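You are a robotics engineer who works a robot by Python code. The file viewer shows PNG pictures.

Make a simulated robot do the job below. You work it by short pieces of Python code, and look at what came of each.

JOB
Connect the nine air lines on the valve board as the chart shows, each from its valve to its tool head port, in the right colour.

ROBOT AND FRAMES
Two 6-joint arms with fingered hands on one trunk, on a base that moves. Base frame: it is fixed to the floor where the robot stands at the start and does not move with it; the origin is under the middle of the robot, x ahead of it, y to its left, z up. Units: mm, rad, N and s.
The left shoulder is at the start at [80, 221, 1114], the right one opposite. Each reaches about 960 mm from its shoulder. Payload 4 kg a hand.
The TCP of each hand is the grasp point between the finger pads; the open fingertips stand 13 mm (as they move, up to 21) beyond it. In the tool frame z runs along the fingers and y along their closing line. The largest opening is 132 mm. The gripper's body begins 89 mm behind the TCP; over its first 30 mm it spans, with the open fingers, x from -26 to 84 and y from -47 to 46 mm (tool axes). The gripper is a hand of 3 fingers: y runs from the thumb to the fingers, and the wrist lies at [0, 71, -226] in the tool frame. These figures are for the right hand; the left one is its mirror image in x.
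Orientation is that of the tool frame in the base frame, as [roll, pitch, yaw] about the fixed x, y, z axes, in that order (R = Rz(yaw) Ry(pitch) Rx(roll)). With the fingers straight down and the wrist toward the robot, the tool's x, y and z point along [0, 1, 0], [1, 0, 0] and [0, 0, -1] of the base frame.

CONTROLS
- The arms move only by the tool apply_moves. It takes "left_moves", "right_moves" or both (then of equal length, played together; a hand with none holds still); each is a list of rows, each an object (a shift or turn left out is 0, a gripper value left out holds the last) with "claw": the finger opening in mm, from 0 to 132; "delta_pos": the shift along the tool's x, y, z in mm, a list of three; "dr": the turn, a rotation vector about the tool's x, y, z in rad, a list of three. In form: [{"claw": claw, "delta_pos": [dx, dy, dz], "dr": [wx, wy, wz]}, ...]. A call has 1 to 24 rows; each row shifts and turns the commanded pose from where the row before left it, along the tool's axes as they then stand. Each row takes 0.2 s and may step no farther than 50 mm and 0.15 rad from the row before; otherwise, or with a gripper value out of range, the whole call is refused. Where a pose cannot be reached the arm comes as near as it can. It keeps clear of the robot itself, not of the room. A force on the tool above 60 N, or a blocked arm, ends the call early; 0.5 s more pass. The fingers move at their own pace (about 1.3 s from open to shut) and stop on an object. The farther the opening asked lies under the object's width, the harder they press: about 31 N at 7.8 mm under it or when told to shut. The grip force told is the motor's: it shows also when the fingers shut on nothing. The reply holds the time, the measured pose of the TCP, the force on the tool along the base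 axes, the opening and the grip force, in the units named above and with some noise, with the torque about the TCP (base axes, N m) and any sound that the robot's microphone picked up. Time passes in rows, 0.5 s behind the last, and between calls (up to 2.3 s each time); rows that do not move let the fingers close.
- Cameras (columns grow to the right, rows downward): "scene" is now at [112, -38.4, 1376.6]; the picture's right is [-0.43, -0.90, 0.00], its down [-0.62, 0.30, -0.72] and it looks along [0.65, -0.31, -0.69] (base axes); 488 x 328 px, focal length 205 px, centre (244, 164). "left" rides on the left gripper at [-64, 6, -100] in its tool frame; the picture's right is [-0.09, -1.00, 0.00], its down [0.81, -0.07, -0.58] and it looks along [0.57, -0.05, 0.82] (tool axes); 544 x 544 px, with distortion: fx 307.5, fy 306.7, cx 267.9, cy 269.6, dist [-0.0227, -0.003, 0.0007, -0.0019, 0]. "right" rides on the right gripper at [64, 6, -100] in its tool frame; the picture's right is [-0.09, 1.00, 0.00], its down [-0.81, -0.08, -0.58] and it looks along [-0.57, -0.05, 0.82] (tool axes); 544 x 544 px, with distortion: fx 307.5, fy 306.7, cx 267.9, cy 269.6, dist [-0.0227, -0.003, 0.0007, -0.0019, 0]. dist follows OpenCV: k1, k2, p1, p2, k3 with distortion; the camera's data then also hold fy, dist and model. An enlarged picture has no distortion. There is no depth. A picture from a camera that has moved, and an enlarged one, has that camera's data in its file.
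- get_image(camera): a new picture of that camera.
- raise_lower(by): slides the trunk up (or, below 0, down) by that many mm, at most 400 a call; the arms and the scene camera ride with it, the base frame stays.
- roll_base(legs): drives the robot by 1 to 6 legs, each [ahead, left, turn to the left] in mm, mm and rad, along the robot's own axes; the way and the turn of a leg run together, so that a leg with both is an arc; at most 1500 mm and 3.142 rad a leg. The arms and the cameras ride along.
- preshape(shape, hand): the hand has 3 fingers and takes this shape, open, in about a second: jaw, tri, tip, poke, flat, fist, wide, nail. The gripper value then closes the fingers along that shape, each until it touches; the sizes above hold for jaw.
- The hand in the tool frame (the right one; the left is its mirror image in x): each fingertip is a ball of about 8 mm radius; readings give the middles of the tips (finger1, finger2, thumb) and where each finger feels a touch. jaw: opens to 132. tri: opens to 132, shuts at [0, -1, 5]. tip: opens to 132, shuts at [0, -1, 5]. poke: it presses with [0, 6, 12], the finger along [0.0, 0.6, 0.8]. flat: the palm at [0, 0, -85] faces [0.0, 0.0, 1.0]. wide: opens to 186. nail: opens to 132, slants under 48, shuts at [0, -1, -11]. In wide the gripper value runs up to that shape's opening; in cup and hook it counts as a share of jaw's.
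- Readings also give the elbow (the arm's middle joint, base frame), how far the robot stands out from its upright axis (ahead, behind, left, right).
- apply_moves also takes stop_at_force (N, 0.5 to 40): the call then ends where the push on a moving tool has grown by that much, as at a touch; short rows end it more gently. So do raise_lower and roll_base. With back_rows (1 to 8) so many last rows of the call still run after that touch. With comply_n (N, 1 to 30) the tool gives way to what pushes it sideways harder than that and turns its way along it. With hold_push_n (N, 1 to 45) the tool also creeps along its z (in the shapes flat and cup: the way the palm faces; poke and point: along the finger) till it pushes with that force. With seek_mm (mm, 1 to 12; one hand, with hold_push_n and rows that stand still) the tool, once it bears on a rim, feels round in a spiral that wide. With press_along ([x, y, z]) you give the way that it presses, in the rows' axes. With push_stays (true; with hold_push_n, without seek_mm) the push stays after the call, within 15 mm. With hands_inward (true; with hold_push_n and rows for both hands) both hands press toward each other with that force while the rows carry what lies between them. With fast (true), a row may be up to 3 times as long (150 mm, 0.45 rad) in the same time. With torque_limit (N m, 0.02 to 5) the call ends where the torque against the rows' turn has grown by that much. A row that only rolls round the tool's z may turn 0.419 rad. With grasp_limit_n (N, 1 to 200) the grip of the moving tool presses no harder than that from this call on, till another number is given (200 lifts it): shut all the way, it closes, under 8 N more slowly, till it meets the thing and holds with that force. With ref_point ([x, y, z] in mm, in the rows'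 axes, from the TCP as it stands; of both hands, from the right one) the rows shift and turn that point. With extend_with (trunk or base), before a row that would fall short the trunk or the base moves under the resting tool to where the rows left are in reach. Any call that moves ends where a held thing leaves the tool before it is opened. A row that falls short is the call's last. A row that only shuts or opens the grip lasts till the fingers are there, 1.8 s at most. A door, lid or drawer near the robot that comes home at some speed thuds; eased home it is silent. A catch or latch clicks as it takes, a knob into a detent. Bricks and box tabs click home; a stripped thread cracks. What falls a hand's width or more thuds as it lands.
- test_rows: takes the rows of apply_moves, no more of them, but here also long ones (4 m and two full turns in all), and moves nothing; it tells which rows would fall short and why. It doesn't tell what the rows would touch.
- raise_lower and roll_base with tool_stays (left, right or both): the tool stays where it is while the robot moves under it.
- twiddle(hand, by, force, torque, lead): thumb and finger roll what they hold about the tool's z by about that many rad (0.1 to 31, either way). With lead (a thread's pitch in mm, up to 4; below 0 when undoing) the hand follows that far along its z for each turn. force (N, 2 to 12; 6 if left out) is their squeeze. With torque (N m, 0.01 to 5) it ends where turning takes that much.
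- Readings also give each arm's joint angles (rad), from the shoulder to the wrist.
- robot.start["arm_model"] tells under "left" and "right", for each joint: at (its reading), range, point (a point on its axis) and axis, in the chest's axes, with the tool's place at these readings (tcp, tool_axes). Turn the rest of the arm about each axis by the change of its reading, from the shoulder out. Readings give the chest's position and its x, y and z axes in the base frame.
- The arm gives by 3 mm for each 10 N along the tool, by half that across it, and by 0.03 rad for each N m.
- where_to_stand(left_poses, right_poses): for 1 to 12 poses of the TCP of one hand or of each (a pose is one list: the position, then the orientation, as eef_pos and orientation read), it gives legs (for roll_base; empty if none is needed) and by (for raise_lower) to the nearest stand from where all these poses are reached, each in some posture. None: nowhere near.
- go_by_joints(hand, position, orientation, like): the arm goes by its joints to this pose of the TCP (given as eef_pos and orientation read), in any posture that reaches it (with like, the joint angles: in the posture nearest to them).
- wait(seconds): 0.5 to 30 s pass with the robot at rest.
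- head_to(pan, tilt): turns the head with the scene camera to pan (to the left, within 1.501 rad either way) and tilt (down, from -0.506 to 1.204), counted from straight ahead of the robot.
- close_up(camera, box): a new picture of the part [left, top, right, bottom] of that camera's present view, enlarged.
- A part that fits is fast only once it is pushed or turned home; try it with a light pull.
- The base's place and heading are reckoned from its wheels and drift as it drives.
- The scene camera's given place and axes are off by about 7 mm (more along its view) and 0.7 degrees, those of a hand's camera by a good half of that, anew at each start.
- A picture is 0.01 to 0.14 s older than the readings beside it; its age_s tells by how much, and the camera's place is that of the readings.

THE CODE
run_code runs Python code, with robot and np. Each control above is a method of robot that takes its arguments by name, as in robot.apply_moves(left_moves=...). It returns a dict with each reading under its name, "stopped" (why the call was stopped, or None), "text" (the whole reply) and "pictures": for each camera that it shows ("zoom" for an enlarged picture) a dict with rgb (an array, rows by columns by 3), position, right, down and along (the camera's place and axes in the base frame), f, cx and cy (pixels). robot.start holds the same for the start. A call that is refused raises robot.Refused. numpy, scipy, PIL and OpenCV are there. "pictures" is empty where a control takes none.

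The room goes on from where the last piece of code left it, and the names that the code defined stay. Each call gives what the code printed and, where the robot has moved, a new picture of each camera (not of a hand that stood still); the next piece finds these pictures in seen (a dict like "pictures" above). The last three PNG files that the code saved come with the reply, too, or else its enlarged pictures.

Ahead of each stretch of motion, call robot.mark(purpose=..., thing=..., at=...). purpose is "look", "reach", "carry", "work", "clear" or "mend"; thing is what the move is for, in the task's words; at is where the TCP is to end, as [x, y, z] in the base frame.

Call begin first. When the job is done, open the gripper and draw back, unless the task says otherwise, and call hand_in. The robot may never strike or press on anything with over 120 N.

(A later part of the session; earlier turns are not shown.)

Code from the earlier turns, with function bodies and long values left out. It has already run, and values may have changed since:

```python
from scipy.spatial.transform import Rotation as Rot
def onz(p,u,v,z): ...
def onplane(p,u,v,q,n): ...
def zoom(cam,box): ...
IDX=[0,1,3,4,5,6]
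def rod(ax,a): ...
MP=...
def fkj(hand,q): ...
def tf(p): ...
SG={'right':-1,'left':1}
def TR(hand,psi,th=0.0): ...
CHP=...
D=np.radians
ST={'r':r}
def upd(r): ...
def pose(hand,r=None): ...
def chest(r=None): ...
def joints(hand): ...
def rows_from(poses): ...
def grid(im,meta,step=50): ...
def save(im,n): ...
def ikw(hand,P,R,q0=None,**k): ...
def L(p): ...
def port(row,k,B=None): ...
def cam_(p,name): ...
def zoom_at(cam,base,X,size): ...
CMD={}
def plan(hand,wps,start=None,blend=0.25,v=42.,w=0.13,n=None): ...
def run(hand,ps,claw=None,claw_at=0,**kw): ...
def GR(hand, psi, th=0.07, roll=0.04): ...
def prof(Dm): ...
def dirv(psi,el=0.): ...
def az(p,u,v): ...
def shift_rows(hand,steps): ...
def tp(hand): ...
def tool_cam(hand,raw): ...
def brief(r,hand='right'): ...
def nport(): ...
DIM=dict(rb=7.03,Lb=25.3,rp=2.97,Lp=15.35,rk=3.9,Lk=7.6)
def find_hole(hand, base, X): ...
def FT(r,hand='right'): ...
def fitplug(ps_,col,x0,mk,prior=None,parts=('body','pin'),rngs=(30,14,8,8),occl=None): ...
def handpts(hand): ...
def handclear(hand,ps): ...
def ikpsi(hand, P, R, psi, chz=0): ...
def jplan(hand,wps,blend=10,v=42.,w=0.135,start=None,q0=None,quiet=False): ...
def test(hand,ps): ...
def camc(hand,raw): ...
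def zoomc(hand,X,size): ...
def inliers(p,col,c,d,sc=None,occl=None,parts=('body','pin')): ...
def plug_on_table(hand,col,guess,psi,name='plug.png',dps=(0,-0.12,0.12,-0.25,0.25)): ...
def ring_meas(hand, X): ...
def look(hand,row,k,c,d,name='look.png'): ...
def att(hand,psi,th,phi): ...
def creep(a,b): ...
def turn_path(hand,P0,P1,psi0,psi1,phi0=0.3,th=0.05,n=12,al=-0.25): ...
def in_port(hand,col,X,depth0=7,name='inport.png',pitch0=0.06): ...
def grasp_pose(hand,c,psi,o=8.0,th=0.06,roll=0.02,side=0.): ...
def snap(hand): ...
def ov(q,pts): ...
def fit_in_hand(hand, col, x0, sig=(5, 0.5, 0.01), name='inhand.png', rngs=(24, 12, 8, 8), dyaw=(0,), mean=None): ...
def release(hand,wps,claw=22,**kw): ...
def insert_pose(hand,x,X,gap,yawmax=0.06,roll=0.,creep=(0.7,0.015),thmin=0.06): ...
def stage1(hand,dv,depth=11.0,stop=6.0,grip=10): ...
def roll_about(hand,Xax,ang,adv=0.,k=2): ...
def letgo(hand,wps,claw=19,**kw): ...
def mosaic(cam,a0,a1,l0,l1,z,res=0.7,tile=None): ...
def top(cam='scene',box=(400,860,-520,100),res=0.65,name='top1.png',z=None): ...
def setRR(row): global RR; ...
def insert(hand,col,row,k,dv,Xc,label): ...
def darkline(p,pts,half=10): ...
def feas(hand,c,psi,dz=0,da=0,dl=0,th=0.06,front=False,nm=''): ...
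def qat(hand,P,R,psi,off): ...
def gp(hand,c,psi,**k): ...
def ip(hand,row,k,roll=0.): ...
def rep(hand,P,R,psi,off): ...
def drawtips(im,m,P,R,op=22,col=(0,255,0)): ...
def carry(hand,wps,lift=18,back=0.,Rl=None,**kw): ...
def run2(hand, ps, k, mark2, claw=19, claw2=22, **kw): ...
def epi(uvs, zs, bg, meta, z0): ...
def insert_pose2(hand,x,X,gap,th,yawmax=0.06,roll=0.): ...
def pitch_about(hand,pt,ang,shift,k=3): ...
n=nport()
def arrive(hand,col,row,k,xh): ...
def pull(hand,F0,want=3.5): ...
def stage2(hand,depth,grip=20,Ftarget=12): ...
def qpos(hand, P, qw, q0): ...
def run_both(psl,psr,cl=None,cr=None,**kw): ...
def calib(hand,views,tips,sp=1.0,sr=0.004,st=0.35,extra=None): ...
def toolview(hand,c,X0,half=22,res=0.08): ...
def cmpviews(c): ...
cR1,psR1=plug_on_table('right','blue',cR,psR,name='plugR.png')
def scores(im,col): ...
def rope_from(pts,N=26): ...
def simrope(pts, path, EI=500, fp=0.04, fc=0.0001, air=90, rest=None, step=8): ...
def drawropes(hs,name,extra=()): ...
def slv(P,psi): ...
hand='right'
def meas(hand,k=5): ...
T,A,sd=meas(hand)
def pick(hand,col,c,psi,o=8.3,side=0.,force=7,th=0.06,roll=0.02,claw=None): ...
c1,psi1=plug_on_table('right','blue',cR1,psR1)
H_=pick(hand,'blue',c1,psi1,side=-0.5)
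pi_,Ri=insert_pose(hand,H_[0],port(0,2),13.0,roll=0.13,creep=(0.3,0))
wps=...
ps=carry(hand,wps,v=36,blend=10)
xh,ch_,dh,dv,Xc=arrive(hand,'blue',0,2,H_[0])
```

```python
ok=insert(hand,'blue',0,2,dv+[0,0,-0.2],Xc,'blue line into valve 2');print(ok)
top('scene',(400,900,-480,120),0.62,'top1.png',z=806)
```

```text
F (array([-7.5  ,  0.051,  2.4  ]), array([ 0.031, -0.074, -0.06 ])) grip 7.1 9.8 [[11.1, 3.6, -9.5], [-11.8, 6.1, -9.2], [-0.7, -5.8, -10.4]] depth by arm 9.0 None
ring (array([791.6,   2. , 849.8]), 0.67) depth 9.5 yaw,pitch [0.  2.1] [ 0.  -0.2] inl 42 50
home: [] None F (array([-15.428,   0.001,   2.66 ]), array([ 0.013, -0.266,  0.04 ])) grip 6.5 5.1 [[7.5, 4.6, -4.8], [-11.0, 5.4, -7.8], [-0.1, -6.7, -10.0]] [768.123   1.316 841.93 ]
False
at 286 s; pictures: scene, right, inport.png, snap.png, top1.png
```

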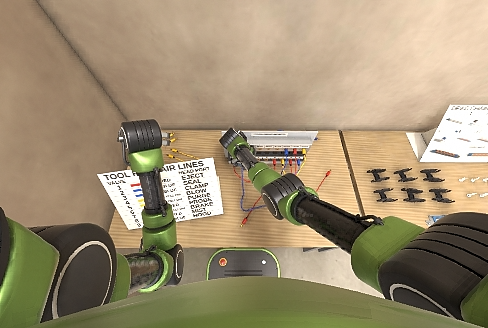

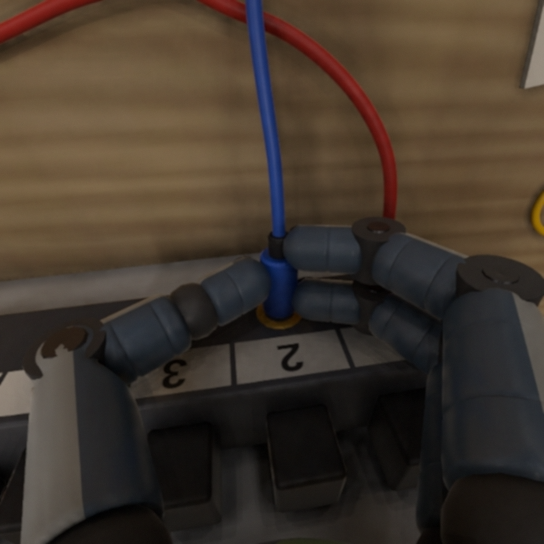

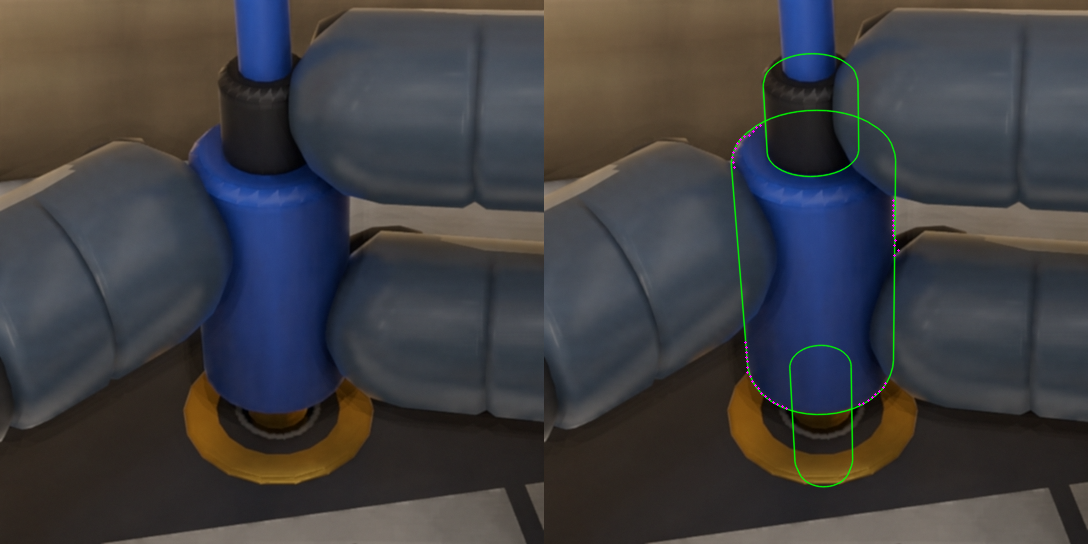

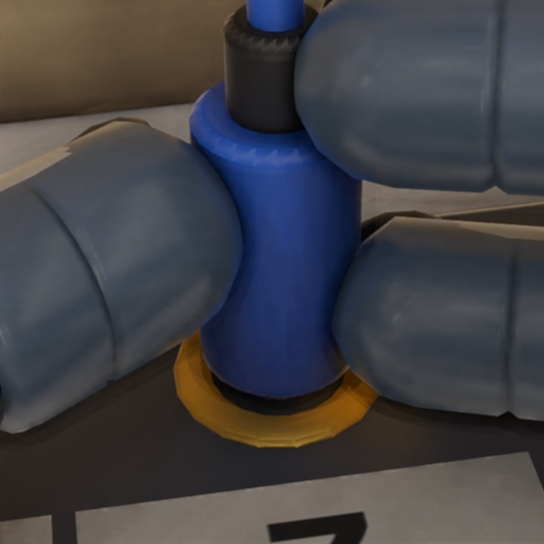

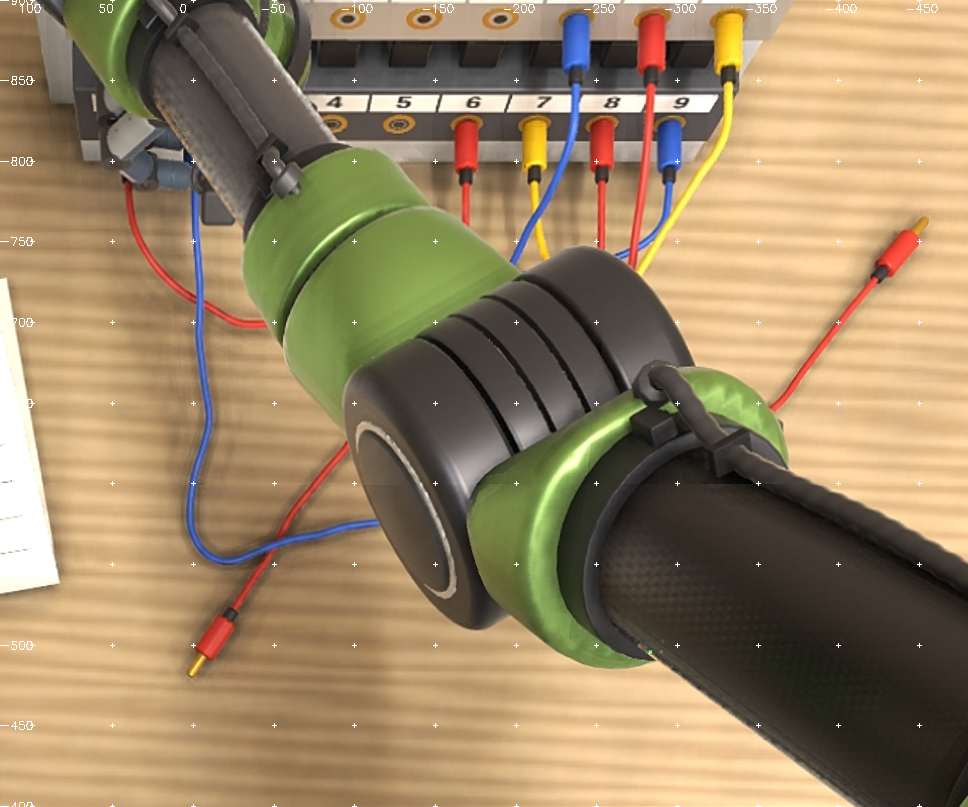

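```python
def finish(hand,up=1.3,adv=1.2,pitch=0.012):
    ps=pitch_about(hand,[0,0,-8],pitch,nport()*adv+[0,0,up],k=2)
    r=upd(robot.apply_moves(**{hand+'_moves':rows_from(ps)+[{},{}]}));CMD[hand]=ps[-1]
    ST['snap']='snap' in r['text']
    print([l for l in r['text'].split('\n') if 'heard' in l],r['stopped'],FT(r,hand),r[hand+'_grip_width'],r[hand+'_gripper_force'],r.get(hand+'_touch'),pose(hand)[0])
    return r
r=finish(hand);s1=snap(hand)
if ST['snap']:
    r=pull(hand,max(0,-FT(r,hand)[0]@n),want=4.0);save(np.concatenate([s1,snap(hand)],1),'snap.png')
else: save(s1,'snap.png')
```

```text
['heard: snap'] None (array([-14.681,   0.078,   0.25 ]), array([-0.035, -0.353,  0.   ])) 6.4 5.0 [[7.6, 5.3, -3.9], [-11.6, 6.3, -8.1], [-0.2, -5.0, -9.0]] [768.836   0.993 841.9  ]
pull [ 2.942 -1.534  1.48 ] grip 5.0 6.6 cmd [766.185   2.081 843.058] meas [768.756   2.737 843.4  ] None None
at 288 s; pictures: scene, snap.png
```

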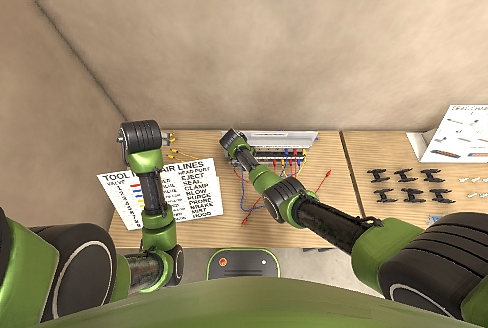

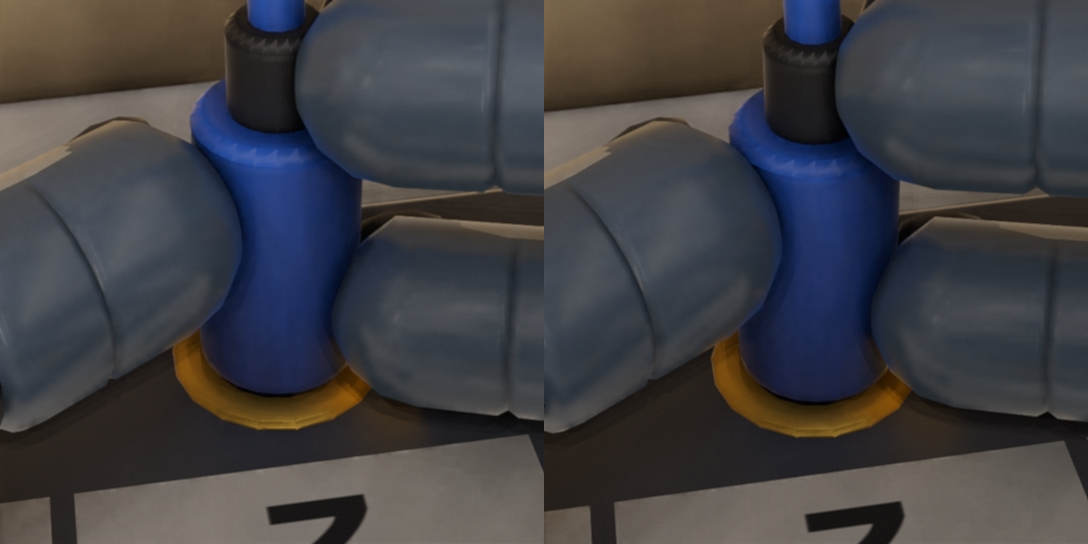

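```python
def axes_pts(hand,q):
    P,AX,at,tcp,TA,rg=MP[hand];R=np.eye(3);t=np.zeros(3);pts=[];axs=[]
    for i in range(7):
        pts.append(R@P[i]+t);axs.append(R@AX[i])
        if i==2: continue
        Ri=rod(AX[i],q[i]-at[i]);t=R@(P[i]-Ri@P[i])+t;R=R@Ri
    return np.array(pts),np.array(axs),R@tcp+t,R@TA
pts,axs,T_,A_=axes_pts('right',joints('right'));print(pts.round(),axs.round(2),T_.round())
print([(A_.T@(p-T_)).round() for p in pts[4:]])
save(zoom('scene',[290,110,370,164])['rgb'],'a.png')
ch,Rb=chest()
def armsph(hand,q,ch,Rb):
    pts,axs,T_,A_=axes_pts(hand,q);P=[];r=[]
    for u in np.linspace(0,1,7):P.append(pts[1]*(1-u)+pts[3]*u);r.append(58)
    f=(pts[5]-pts[3]);Lf=np.linalg.norm(f);f/=Lf
    for s in np.arange(0,Lf-20,22):P.append(pts[3]+f*s);r.append(62 if s<150 else (33 if s<Lf-110 else 45))
    e=np.cross(axs[5],f)
    for a in np.linspace(0,2*np.pi,12,endpoint=False):
        for w in(-40,0,40):P.append(pts[5]+axs[5]*w+38*(np.cos(a)*f+np.sin(a)*e));r.append(10)
    for u in(0.4,0.7,1.0):P.append(pts[5]+axs[6]*np.sign(axs[6]@(T_-pts[5]))*90*u);r.append(44)
    return np.array(P)@Rb.T+ch,np.array(r,float)
def boxd(P,lo,hi): return np.linalg.norm(np.maximum(np.maximum(np.array(lo)-P,P-np.array(hi)),0),axis=1)
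def nailpts(hand):
    s=-SG[hand];P=[];rad=[]
    for x in(-12,12):P+=[(x,18,-11),(x,40,-22),(x,62,-43),(x,45,-80)];rad+=[8,10,13,13]
    P+=[(0,-20,-12),(0,-38,-27),(0,-60,-48),(0,-40,-85)];rad+=[9,11,14,14]
    for x in(-22,80):
        for y in((-43,42) if x<0 else(-15,25)):
            for z in(-93,-125):P.append((s*x,y,z));rad.append(5)
    return np.array(P,float),np.array(rad,float)
WALL=1033
def clr(hand,q,ch,Rb):
    P,r=armsph(hand,q,ch,Rb);T_,A_=fkj(hand,q)[:2];H,hr=nailpts(hand);H=(T_+H@A_.T)@Rb.T+ch
    P=np.r_[P,H];r=np.r_[r,hr]
    b=np.minimum.reduce([boxd(P,[792,-310,700],[832,74,983]),boxd(P,[828,-333,700],[843,97,1027]),boxd(P,[840,-333,700],[875,97,930]),boxd(P,[840,-333,700],[905,97,850])])-r
    return dict(board=b.min(),wall=np.minimum(WALL-P[:,0]-r,622-P[:,1]-r).min(),chart=(np.linalg.norm(P[:,None]-CHP[None],axis=2).min(1)-r).min())
for ca,cl_,cz in[(324,-82,1480),(324,-140,1480),(324,-200,1480),(300,-140,1450),(350,-140,1509),(324,-140,1430),(280,-160,1400)]:
  for pt,th in[(D(88),0.10),(D(80),0.12)]:
    R_=GR('right',pt,th,0.04);P_=np.array([950,-400,798.5])+dirv(pt)*6
    q,e,c_,Rb=qat('right',P_,R_,pt,np.array([ca,cl_,cz])-ch)
    print((ca,cl_,cz),round(np.degrees(pt)),q[IDX].round(2),round(e,3),{k:round(float(v)) for k,v in clr('right',q,c_,Rb).items()})
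```

```text
[[  78. -221.  104.]
 [  78. -221.    0.]
 [ 127. -192.  -97.]
 [ 271. -109. -304.]
 [ 354.  -61. -369.]
 [ 548.   52. -429.]
 [ 554.   15. -488.]] [[ 0.   -0.   -1.  ]
 [ 0.5  -0.86  0.  ]
 [ 0.    0.    0.  ]
 [ 0.5  -0.86  0.  ]
 [ 0.84  0.49 -0.26]
 [ 0.55 -0.68  0.49]
 [ 0.09 -0.53 -0.84]] [ 568.   13. -661.]
[array([ 195.,  -21., -313.]), array([   0.,   71., -226.]), array([  -0.,   26., -172.])]
(324, -82, 1480) 88 [ 0.23  0.39  0.94  0.3  -0.7  -3.47] 0.0 {'board': 26, 'wall': 7, 'chart': 413}
(324, -82, 1480) 80 [ 0.22  0.38  0.95  0.2  -0.68 -3.26] 0.0 {'board': 23, 'wall': 8, 'chart': 411}
(324, -140, 1480) 88 [ 0.11  0.35  0.99  0.2  -0.69 -3.29] 0.0 {'board': 28, 'wall': 7, 'chart': 441}
(324, -140, 1480) 80 [ 0.1   0.34  1.    0.08 -0.68 -3.07] 0.0 {'board': 24, 'wall': 8, 'chart': 439}
(324, -200, 1480) 88 [-0.01  0.34  1.01  0.08 -0.68 -3.1 ] 0.0 {'board': 31, 'wall': 7, 'chart': 467}
(324, -200, 1480) 80 [-0.02  0.33  1.01 -0.04 -0.68 -2.88] 0.0 {'board': 29, 'wall': 8, 'chart': 464}
(300, -140, 1450) 88 [ 0.11  0.4   1.    0.18 -0.76 -3.27] 0.0 {'board': 28, 'wall': 7, 'chart': 440}
(300, -140, 1450) 80 [ 0.1   0.39  1.02  0.07 -0.74 -3.06] 0.0 {'board': 24, 'wall': 8, 'chart': 438}
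(350, -140, 1509) 88 [ 0.12  0.3   0.97  0.22 -0.63 -3.32] 0.0 {'board': 28, 'wall': 7, 'chart': 442}
(350, -140, 1509) 80 [ 0.11  0.29  0.99  0.09 -0.61 -3.09] 0.0 {'board': 24, 'wall': 8, 'chart': 440}
(324, -140, 1430) 88 [ 0.11  0.31  1.2   0.17 -0.86 -3.25] 0.0 {'board': 28, 'wall': 7, 'chart': 434}
(324, -140, 1430) 80 [ 0.1   0.3   1.21  0.07 -0.85 -3.05] 0.0 {'board': 25, 'wall': 8, 'chart': 432}
(280, -160, 1400) 88 [ 0.06  0.43  1.11  0.13 -0.88 -3.18] 0.0 {'board': 29, 'wall': 7, 'chart': 445}
(280, -160, 1400) 80 [ 0.06  0.42  1.12  0.03 -0.87 -2.99] 0.0 {'board': 26, 'wall': 8, 'chart': 443}
at 288 s; pictures: a.png
```

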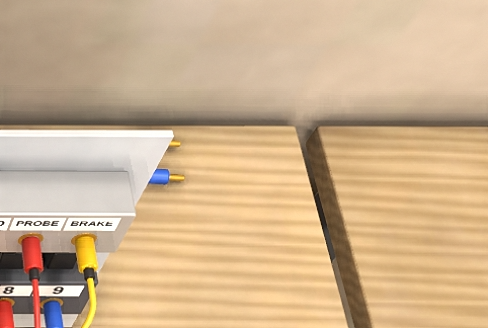

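```python
for ca,cl_,cz in[(284,-12,1509),(300,-12,1509),(300,-60,1509),(310,-100,1509),(284,-60,1509),(284,-100,1480),(260,-80,1509)]:
  for pt,th in[(D(-272),0.10)]:
    R_=GR('right',pt,th,0.04);P_=np.array([950,-400,798.5])+dirv(pt)*6
    q,e,c_,Rb=qat('right',P_,R_,pt,np.array([ca,cl_,cz])-ch)
    print((ca,cl_,cz),round(np.degrees(pt)),q[IDX].round(2),round(e,3),{k:round(float(v)) for k,v in clr('right',q,c_,Rb).items()},{k:round(float(v)) for k,v in clr('left',joints('left'),c_,Rb).items()})
# thumb knuckle extent from the hand camera
b=tool_cam('left',robot.get_image(camera='left')['pictures']['left'])[0]
for uv in[(520,352),(490,350)]:
    for xx in(-10,-13):
        print(uv,xx,onplane(b,*uv,np.array([xx,0,0.]),np.array([1.,0,0])).round(1))
```

```text
(284, -12, 1509) -272 [ 0.33  0.78  0.16  0.59 -0.38  2.42] 0.132 {'board': 32, 'wall': 21, 'chart': 421} {'board': 217, 'wall': 241, 'chart': 126}
(300, -12, 1509) -272 [ 0.34  0.91 -0.15  0.93 -0.27  2.04] 0.024 {'board': 36, 'wall': 24, 'chart': 440} {'board': 211, 'wall': 225, 'chart': 130}
(300, -60, 1509) -272 [ 0.26  0.6   0.47  0.47 -0.49  2.6 ] 0.0 {'board': 31, 'wall': 7, 'chart': 423} {'board': 181, 'wall': 225, 'chart': 130}
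(310, -100, 1509) -272 [ 0.19  0.49  0.68  0.34 -0.54  2.79] 0.0 {'board': 30, 'wall': 7, 'chart': 432} {'board': 158, 'wall': 215, 'chart': 130}
(284, -60, 1509) -272 [ 0.25  0.92 -0.16  0.82 -0.21  2.23] 0.033 {'board': 38, 'wall': 25, 'chart': 452} {'board': 186, 'wall': 241, 'chart': 122}
(284, -100, 1480) -272 [ 0.18  0.54  0.68  0.3  -0.6   2.84] 0.0 {'board': 29, 'wall': 7, 'chart': 431} {'board': 144, 'wall': 241, 'chart': 94}
(260, -80, 1509) -272 [ 0.21  0.82  0.09  0.44 -0.29  2.66] 0.127 {'board': 24, 'wall': 25, 'chart': 446} {'board': 186, 'wall': 265, 'chart': 108}
(520, 352) -10 [-10.  -57.7 -46. ]
(520, 352) -13 [-13.  -53.9 -48.7]
(490, 350) -10 [-10.  -50.  -45.8]
(490, 350) -13 [-13.  -46.6 -48.5]
at 288 s; pictures: none, as the robot has not moved
```

```python
def pathclr(hand,QQ,off=(0,0,0)):
    ch,Rb=chest();cl={}
    for q in QQ:
        for k,v in clr(hand,q,ch+off,Rb).items():cl[k]=min(cl.get(k,1e9),round(float(v)))
    return cl
Ppre=np.array([800,-345,1075.]);Rpre=TR('right',D(-262),0.0)
qpre,e=ikpsi('right',Ppre,Rpre,D(-262));print(qpre[IDX].round(2),e)
w1=(np.array([715,-15,985.]),att('right',D(-8),0.15,0.2))
ps=letgo('right',[w1,qpre],v=46,w=0.145,blend=14)
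for p_,R_ in ps: print(p_.round(),end=' ')
print();print(pathclr('right',ST['info']['QQ'][30::6]),[pathclr('right',[qpre],np.array([105,-88,0])*u) for u in(0.3,0.6,1)],test('right',ps))
```

```text
[ 0.27  0.31  1.79  0.26 -1.44  2.79] 9.749434472380488e-06
rows 36 margin -0.02 err 0.0 arm {'wall': 190, 'board': -4, 'chart': 38, 'table': 161} hand {'table': 54, 'wall': 150, 'chart': 77, 'board': 10} end q [ 0.27  0.31  1.79  0.26 -1.44  2.79]
[766.   2. 843.] [767.   2. 843.] [767.   2. 846.] [766.   2. 851.] [761.   1. 869.] [749.  -3. 903.] [732.  -9. 945.] [719. -18. 980.] [719. -29. 989.] [722. -41. 992.] [725. -52. 995.] [728. -64. 998.] [ 731.  -76. 1002.] [ 734.  -88. 1005.] [ 737.  -99. 1008.] [ 740. -111. 1011.] [ 743. -123. 1014.] [ 746. -134. 1017.] [ 749. -146. 1021.] [ 752. -157. 1024.] [ 754. -168. 1027.] [ 757. -179. 1030.] [ 760. -189. 1032.] [ 763. -200. 1035.] [ 765. -210. 1038.] [ 768. -220. 1041.] [ 770. -230. 1044.] [ 773. -240. 1046.] [ 775. -250. 1049.] [ 778. -259. 1052.] [ 780. -269. 1054.] [ 783. -278. 1057.] [ 785. -288. 1059.] [ 788. -297. 1062.] [ 790. -306. 1064.] [ 792. -315. 1067.] [ 795. -325. 1069.] [ 797. -334. 1072.] [ 799. -341. 1074.] [ 800. -345. 1075.] 
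every row is in reach
{'board': 29, 'wall': 160, 'chart': 60} [{'board': 60, 'wall': 128, 'chart': 416}, {'board': 73, 'wall': 97, 'chart': 427}, {'board': 108, 'wall': 55, 'chart': 445}] True
at 288 s; pictures: scene
```

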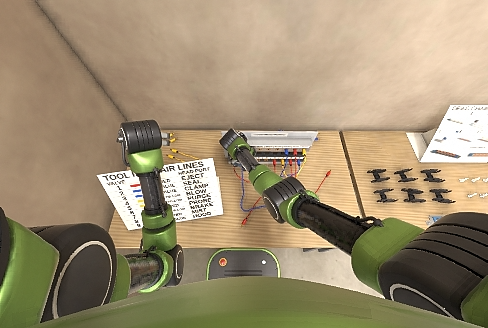

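```python
w1=(np.array([715,-15,985.]),att('right',D(-8),0.24,0.26))
ps=letgo('right',[w1,qpre],v=46,w=0.145,blend=14);print(pathclr('right',ST['info']['QQ'][30::6]))
if test('right',ps) and ST['info']['margin']>0.03:
    robot.mark(purpose='clear',thing='blue line in valve 2',at=L(ps[7][0]))
    r=run('right',ps[:8],claw=22)
    robot.mark(purpose='reach',thing='blue line behind the board',at=L([950,-394,800]))
    r=run('right',ps[7:29]);pback=camc('right',robot.get_image(camera='right')['pictures']['right']);save(pback['rgb'],'back.png')
    r=run('right',ps[28:]);brief(r)
    top('scene',(400,900,-520,120),0.66,'top1.png',z=806)
```

```text
rows 36 margin 0.05 err 0.0 arm {'wall': 190, 'board': -4, 'chart': 38, 'table': 161} hand {'table': 54, 'wall': 150, 'chart': 77, 'board': 10} end q [ 0.27  0.31  1.79  0.26 -1.44  2.79]
{'board': 28, 'wall': 160, 'chart': 56}
every row is in reach
clock: 298.5
right_wrist_force: [0.6, -0.3, 0.3]
right_ft_torque: [0.02, -0.02, 0.02]
right_grip_width: 21.9
right_gripper_force: 0.2
right_fingertips: [[12.3, 18.9, -10.0], [-11.6, 19.1, -10.9], [-1.1, -20.0, -11.8]]
right_joint angles: [0.265, 0.319, 0.0, 1.775, 0.26, -1.45, 2.791]
at 298 s; pictures: scene, right, back.png, top1.png
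```

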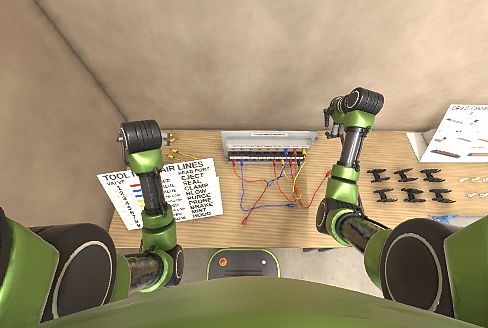

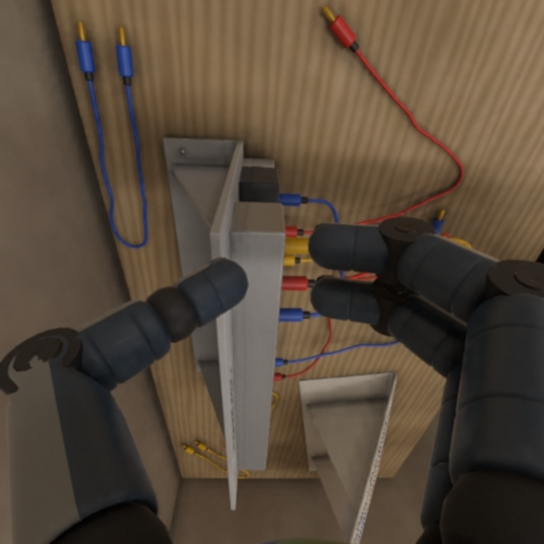

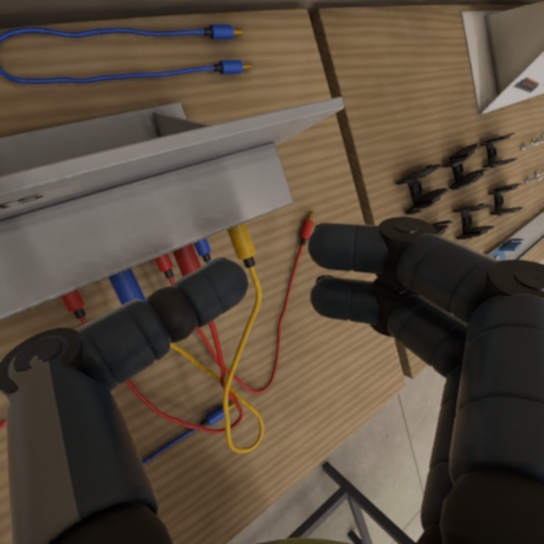

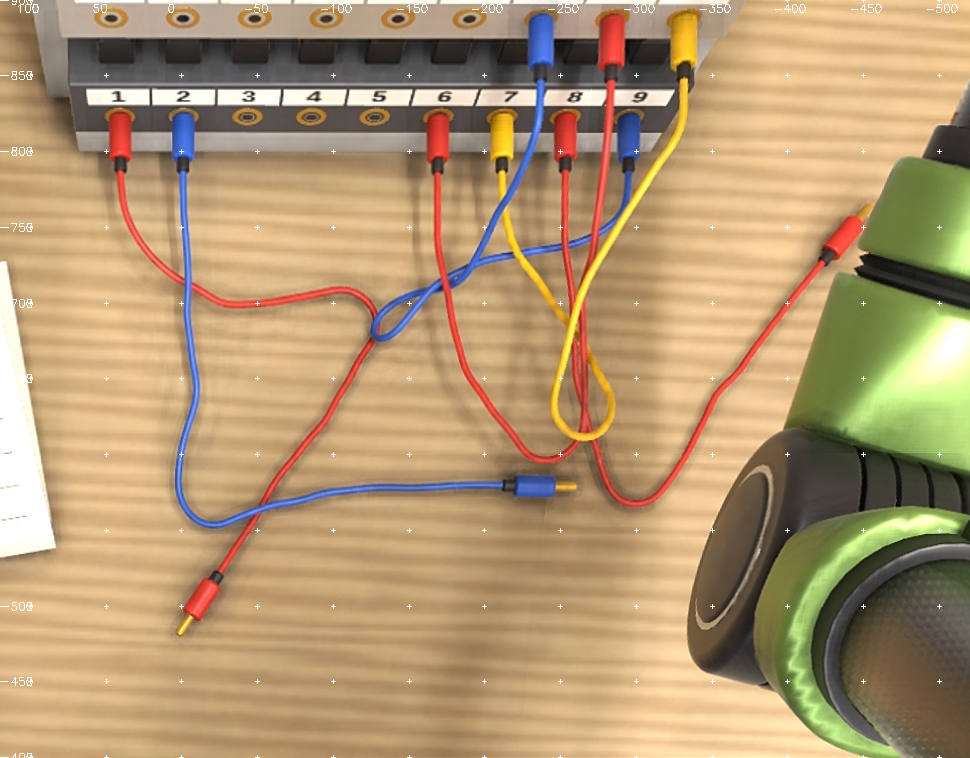

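```python
pr=camc('right',robot.get_image(camera='right')['pictures']['right'])
print('BD2',onz(pr,124,62,804),'BD1',onz(pr,85,57,804),'bend',onz(pr,135,245,800))
print('foot',onz(pr,164,138,800),onz(pr,242,141,800),'edge',onz(pr,47,0,798),onz(pr,110,230,798))
for uv in[(325,465),(347,490),(290,543),(415,543),(357,535)]: print(uv,onz(pback,*uv,30).round(),onz(pback,*uv,400).round())
print('gap',onz(pback,312,10,798),onz(pback,405,376,798))
M,m=mosaic('right',780,1060,-520,-140,802,res=0.45);save(grid(M,m),'top2.png')
psn=cam_(robot.get_image(camera='scene')['pictures']['scene'],'scene')
save(zoom('scene',[150,220,400,328])['rgb'],'a.png')
```

```text
BD2 [ 949.382 -401.158  804.   ] BD1 [ 987.665 -404.216  804.   ] bend [ 980.908 -184.526  800.   ]
foot [ 920.309 -328.721  800.   ] [ 831.397 -329.392  800.   ] edge [1014.849 -449.503  798.   ] [1011.458 -205.729  798.   ]
(325, 465) [-531. -680.   30.] [ -91. -520.  400.]
(347, 490) [-769. -749.   30.] [-250. -566.  400.]
(290, 543) [-759. -374.   30.] [-243. -315.  400.]
(415, 543) [-1575. -1087.    30.] [-790. -792.  400.]
(357, 535) [-1083.  -717.    30.] [-460. -545.  400.]
gap [1010.831 -561.229  798.   ] [ 413.113 -555.902  798.   ]
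at 298 s; pictures: top2.png, a.png
```

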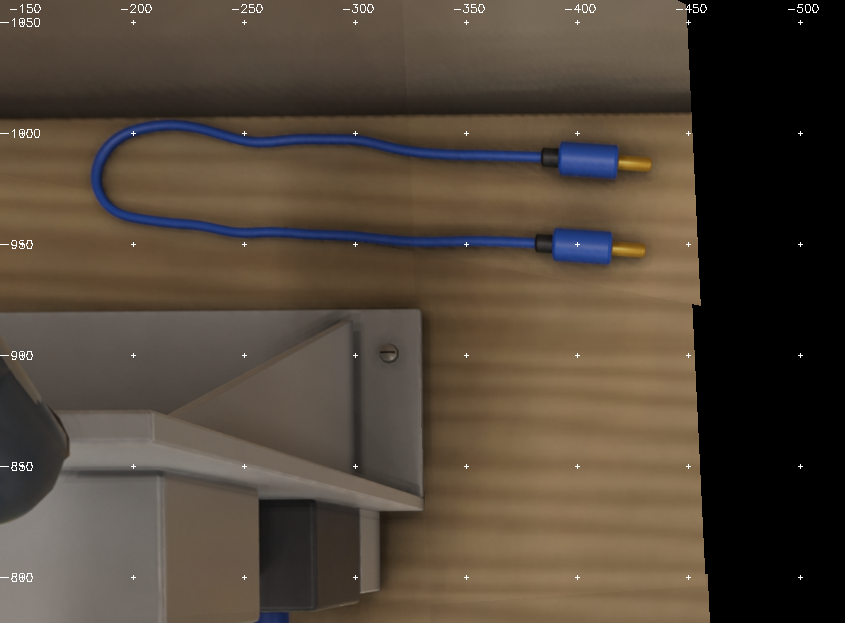

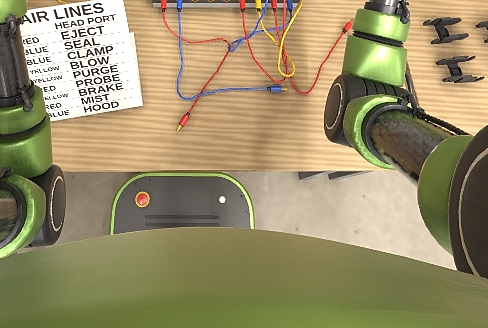

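```python
r=upd(robot.roll_base(legs=[[105,-88,0]]));print(r['stopped'],chest()[0],pose('right')[0],pose('left')[0])
CMD['right']=pose('right');CMD['left']=pose('left')
cD,psD=plug_on_table('right','blue',[949,-402],D(-92))
pr=camc('right',robot.get_image(camera='right')['pictures']['right']);save(pr['rgb'],'a.png')
```

```text
None [ 306.432 -100.012 1507.7  ] [ 907.817 -433.358 1075.3  ] [ 805.642  207.219 1156.   ]
plug [ 947.197 -401.9  ] -93.5 inl 93 of 97 0.43
at 301 s; pictures: scene, right, left, plug.png, a.png
```

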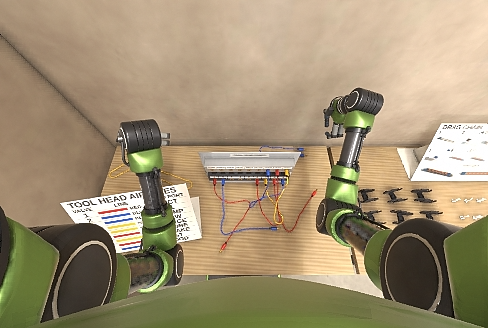

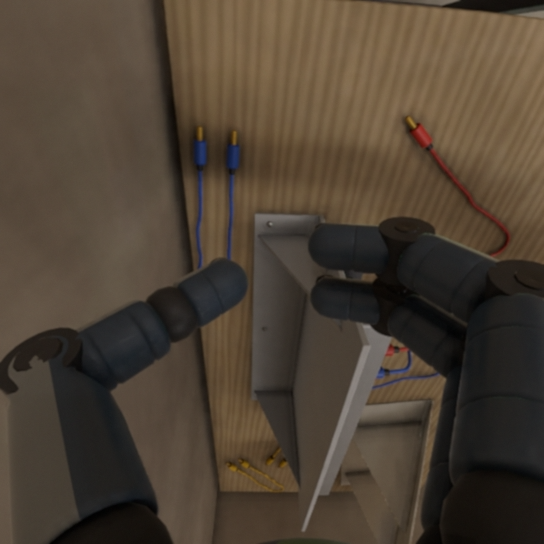

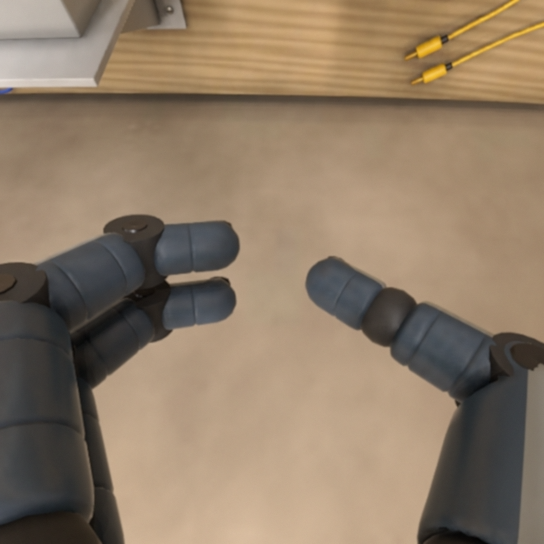

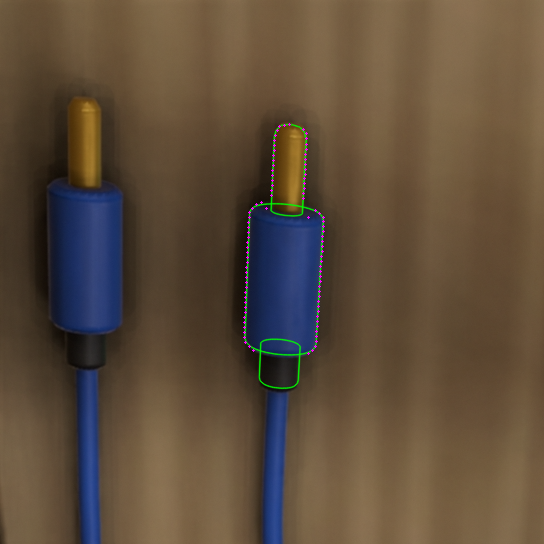

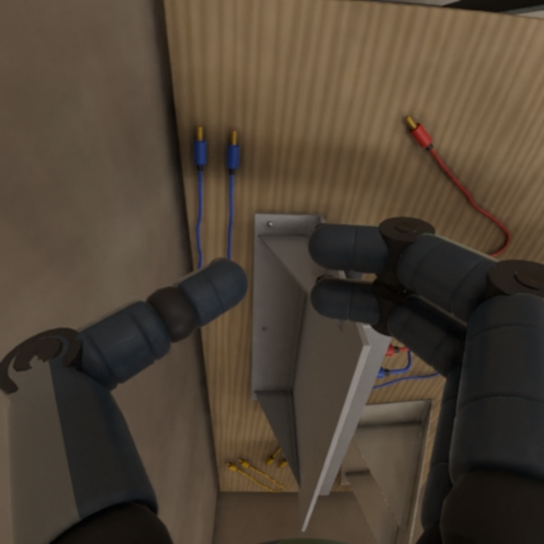

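```python
print('corner',[onplane(pr,*uv,np.array([0,620.,0]),np.array([0,1.,0])).round() for uv in[(218,492),(215,525)]],'table corner',onz(pr,219,491,798))
pt=psD+np.pi-2*np.pi;thD=0.08
RgD=GR('right',pt,thD,0.04)
pgD=cD-dirv(psD)*7.0-RgD@np.array([0,-0.8,-7.0]);pgD[2]=798.8
ps=jplan('right',[(pgD+[-12,-12,120],RgD,pt),(pgD+[0,0,34],RgD,pt)],v=40,blend=10)
qg,e=ikw('right',pgD,RgD,ST['info']['q'],clip=False)
print(pgD,pathclr('right',ST['info']['QQ'][::6]),pathclr('right',[qg]),qg[IDX].round(2))
if test('right',ps+[(pgD,RgD)]):
    r=run('right',ps,claw=19);brief(r)
    cD,psD=plug_on_table('right','blue',cD,psD)
```

```text
corner [array([1008.,  620.,  786.]), array([1007.,  620.,  871.])] table corner [1001.92   577.954  798.   ]
rows 14 margin 0.21 err 0.1 arm {'wall': 80, 'board': 3, 'chart': 408, 'table': 100} hand {'table': 21, 'wall': 2, 'chart': 502, 'board': 36} end q [ 0.18  0.11  1.1   2.03 -0.15  1.07]
[ 946.587 -394.291  798.8  ] {'board': 14, 'wall': 51, 'chart': 412} {'board': 22, 'wall': 11, 'chart': 428} [ 0.18  0.47  0.71  0.26 -0.54  2.88]
right hand would fall short: row 14 (row 14: the arm can't take that pose from this posture; short by 15.0 mm and 0.646 rad; another posture of the arm reaches the last pose; with extend_with the robot looks for a place from which the rows are in reach)
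at 301 s; pictures: scene
```

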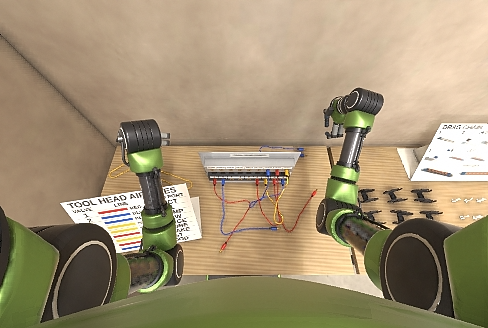

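```python
z1=camc('right',zoom('right',[170,450,264,544]));save(z1['rgb'],'a.png')
z2=cam_(zoom('scene',[0,20,180,141]),'scene');save(z2['rgb'],'b.png')
z3=camc('right',zoom('right',[110,0,260,150]));save(z3['rgb'],'c.png')
```

```text
at 301 s; pictures: a.png, b.png, c.png
```

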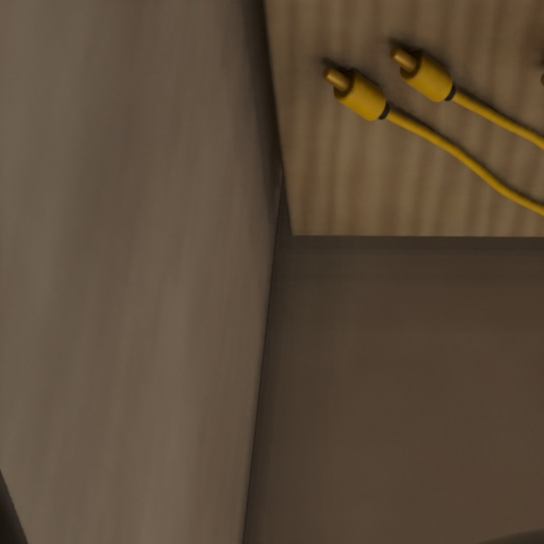

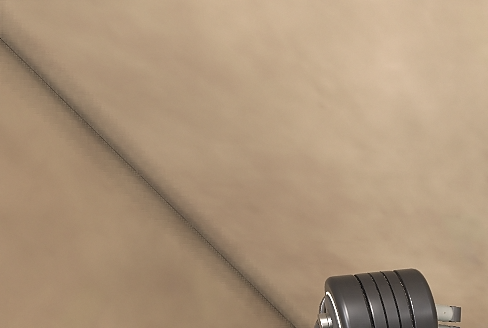

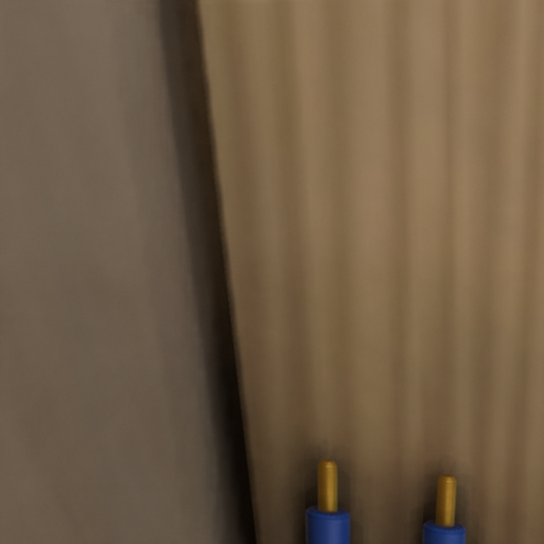

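```python
def az2(p,uv):
    X=onplane(p,*uv,p['position']+p['along']*100,p['along']);d=(X-p['position'])[:2];return p['position'][:2],d/np.linalg.norm(d)
for u1 in[(275,238),(243,540)]:
    for u2 in[(3,40),(290,322)]:
        (o1,d1),(o2,d2)=az2(z1,u1),az2(z2,u2);t=np.linalg.solve(np.c_[d1,-d2],o2-o1);print((o1+d1*t[0]).round(1))
print('table corner',onz(z1,292,236,798).round(1),'edge',onz(z1,264,0,798).round(1),onz(z3,197,0,798).round(1),onz(z3,258,540,798).round(1),z1['position'])
```

```text
[1008.4  596.4]
[1008.5  596.7]
[1008.2  596.1]
[1008.3  596.4]
table corner [998.1 581.4 798. ] edge [1001.3  319.   798. ] [1010.5 -541.7  798. ] [1009.6 -405.4  798. ] [ 915.254 -496.943 1173.268]
at 301 s; pictures: none, as the robot has not moved
```

```python
def wall_a(l): return 1019.5-(l+400)*11.1/996
def clr(hand,q,ch,Rb):
    P,r=armsph(hand,q,ch,Rb);T_,A_=fkj(hand,q)[:2];H,hr=nailpts(hand);H=(T_+H@A_.T)@Rb.T+ch
    P=np.r_[P,H];r=np.r_[r,hr]
    b=np.minimum.reduce([boxd(P,[792,-310,700],[832,74,983]),boxd(P,[828,-333,700],[843,97,1027]),boxd(P,[840,-303,700],[880,67,930]),boxd(P,[840,-303,700],[920,67,860])])-r
    return dict(board=b.min(),wall=np.minimum(wall_a(P[:,1])-P[:,0]-r,595-P[:,1]-r).min(),chart=(np.linalg.norm(P[:,None]-CHP[None],axis=2).min(1)-r).min())
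RgD=GR('right',pt,0.07,0.0)
pgD=cD-dirv(psD)*7.0-RgD@np.array([0,-1.8,-7.0]);pgD[2]=798.8
ps=jplan('right',[(pgD+[-20,-16,120],RgD),(pgD+[-8,0,34],RgD)],v=40,blend=10)
qg,e=ikw('right',pgD,RgD,ST['info']['q'],clip=False)
print(pgD,pathclr('right',ST['info']['QQ'][::6]),pathclr('right',[qg]),qg[IDX].round(2))
if test('right',ps+[(pgD,RgD)]):
    r=run('right',ps,claw=19);brief(r)
    cD,psD=plug_on_table('right','blue',cD,psD)
```

```text
rows 8 margin 0.04 err 0.1 arm {'wall': 54, 'board': 25, 'chart': 420, 'table': 146} hand {'table': 21, 'wall': 12, 'chart': 532, 'board': 41} end q [ 0.18  0.34  1.01  0.2  -0.67  2.94]
[ 945.864 -394.313  798.8  ] {'board': 20, 'wall': 9, 'chart': 425} {'board': 15, 'wall': 0, 'chart': 425} [ 0.17  0.43  0.77  0.25 -0.52  2.88]
every row is in reach
clock: 302.8
right_wrist_force: [0.2, -0.3, -0.5]
right_ft_torque: [-0.01, -0.02, 0.03]
right_grip_width: 19.1
right_gripper_force: 0.1
right_fingertips: [[11.7, 17.5, -10.8], [-11.4, 18.0, -11.3], [0.2, -19.5, -11.2]]
right_joint angles: [0.176, 0.335, 0.0, 1.028, 0.208, -0.681, 2.937]
plug [ 947.426 -400.479] -93.5 inl 104 of 139 0.91
at 303 s; pictures: scene, right, plug.png
```

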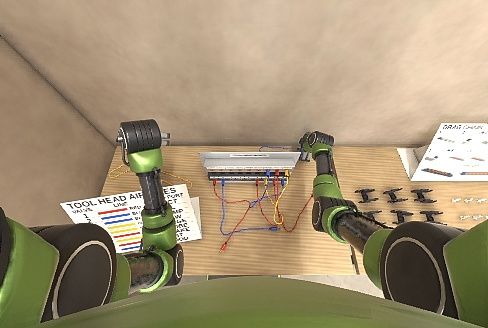

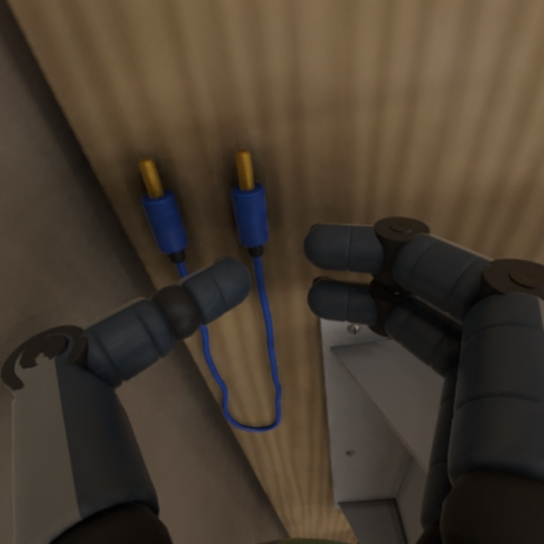

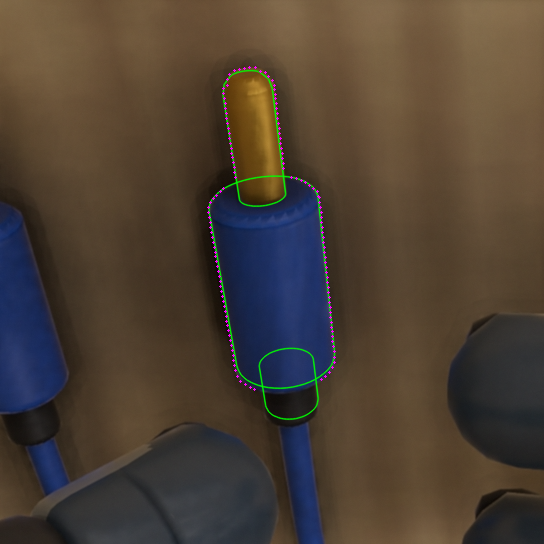

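```python
pt=psD-np.pi;RgD=GR('right',pt,0.07,0.0)
pgD=cD-dirv(psD)*7.0-RgD@np.array([0,-1.5,-7.0]);pgD[2]=798.8
ps=plan('right',[(pgD+[0,0,19],RgD),(pgD+[0,0,5],RgD)],v=12,blend=0.05)
r=run('right',ps,stop_at_force=3);brief(r)
def plug_tool(hand,col,x0,sgn,name='inhand.png'):
    base=tool_cam(hand,robot.get_image(camera=hand)['pictures'][hand])[0];x0=np.array(x0,float)
    mk=lambda x:(x[:3],np.array([sgn*np.cos(x[3])*np.cos(x[4]),np.sin(x[3])*np.cos(x[4]),np.sin(x[4])]),DIM)
    q=tool_cam(hand,zoom_at(hand,base,x0[:3]+[sgn*7,0,0],170))[0]
    x,inf=fitplug([q],col,x0,mk,prior=lambda x:np.array([(x[2]-x0[2])/3,(x[4]-x0[4])/0.01])*8,rngs=(24,12,8,8))
    save(inf['ims'][0],name);print('in tool',x[:3].round(1),np.degrees(x[3:]).round(1),inf['n'],inf['med']);return x
xa=plug_tool('right','blue',[7,-1.5,-2,0,-0.07],1)
```

```text
clock: 304.6
right_wrist_force: [0.6, -0.1, -0.3]
right_ft_torque: [0.04, -0.03, 0.0]
right_grip_width: 19.1
right_gripper_force: 0.1
right_fingertips: [[11.7, 17.5, -10.8], [-11.4, 18.0, -11.3], [0.2, -19.5, -11.2]]
right_joint angles: [0.169, 0.415, 0.0, 0.813, 0.244, -0.548, 2.894]
in tool [ 8.  -0.7 -3.7] [ 0.4 -4. ] 143 0.17
at 305 s; pictures: scene, right, inhand.png
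```

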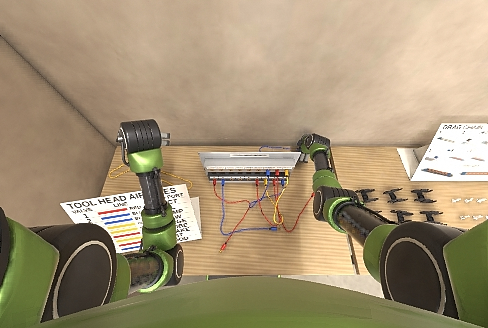

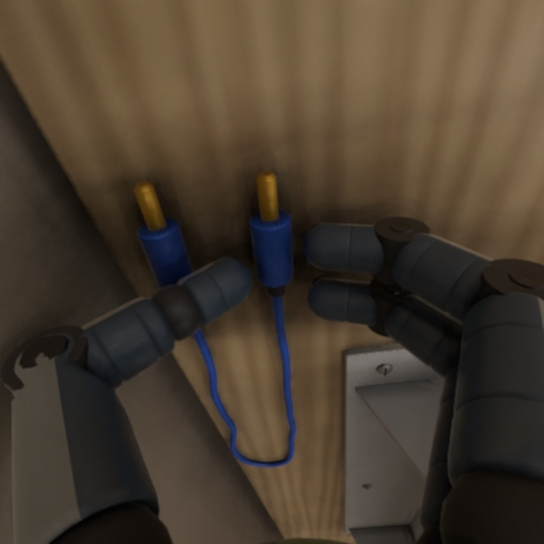

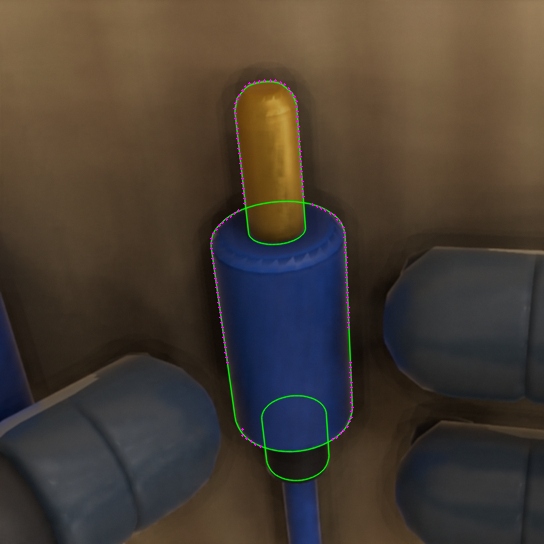

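```python
hand='right';sh=dirv(psD)*1.5+[0,0,-1.5];T,A=CMD[hand]
for i in range(3):
    r=upd(robot.apply_moves(right_moves=(shift_rows(hand,[sh]) if i==0 else [{}])+[{}]*2,hold_push_n=3));print('down',r[hand+'_eef_pos'][2],r.get(hand+'_touch'),FT(r,hand)[0])
    if r.get(hand+'_touch') or tf(r[hand+'_wrist_force'])[2]>2.2:break
r=upd(robot.apply_moves(right_moves=[{'claw':0},{}],grasp_limit_n=8,hold_push_n=3));print('shut',r[hand+'_grip_width'],r[hand+'_gripper_force'],r[hand+'_fingertips'],r.get(hand+'_touch'),r[hand+'_eef_pos'][2],FT(r,hand))
CMD[hand]=(np.r_[(T+sh)[:2],r[hand+'_eef_pos'][2]-1.3],A)
xa=plug_tool('right','blue',[6.5,0,-6,-0.03,-0.07],1)
```

```text
down 798.0 [None, None, [5.5, -17.2, -2.2]] [-0.365  0.333  1.48 ]
shut 9.3 7.9 [[11.4, 13.3, -10.7], [-12.9, 10.5, -10.8], [-0.1, -13.1, -13.2]] [[10.7, 7.3, -9.8], [-12.1, 5.1, -9.9], [1.4, -6.1, -11.0]] 797.8 (array([0.356, 0.028, 1.72 ]), array([-0.014, -0.025, -0.01 ]))
in tool [ 6.5  0.7 -7.9] [-2.4 -4. ] 137 0.59
at 307 s; pictures: scene, right, inhand.png
```

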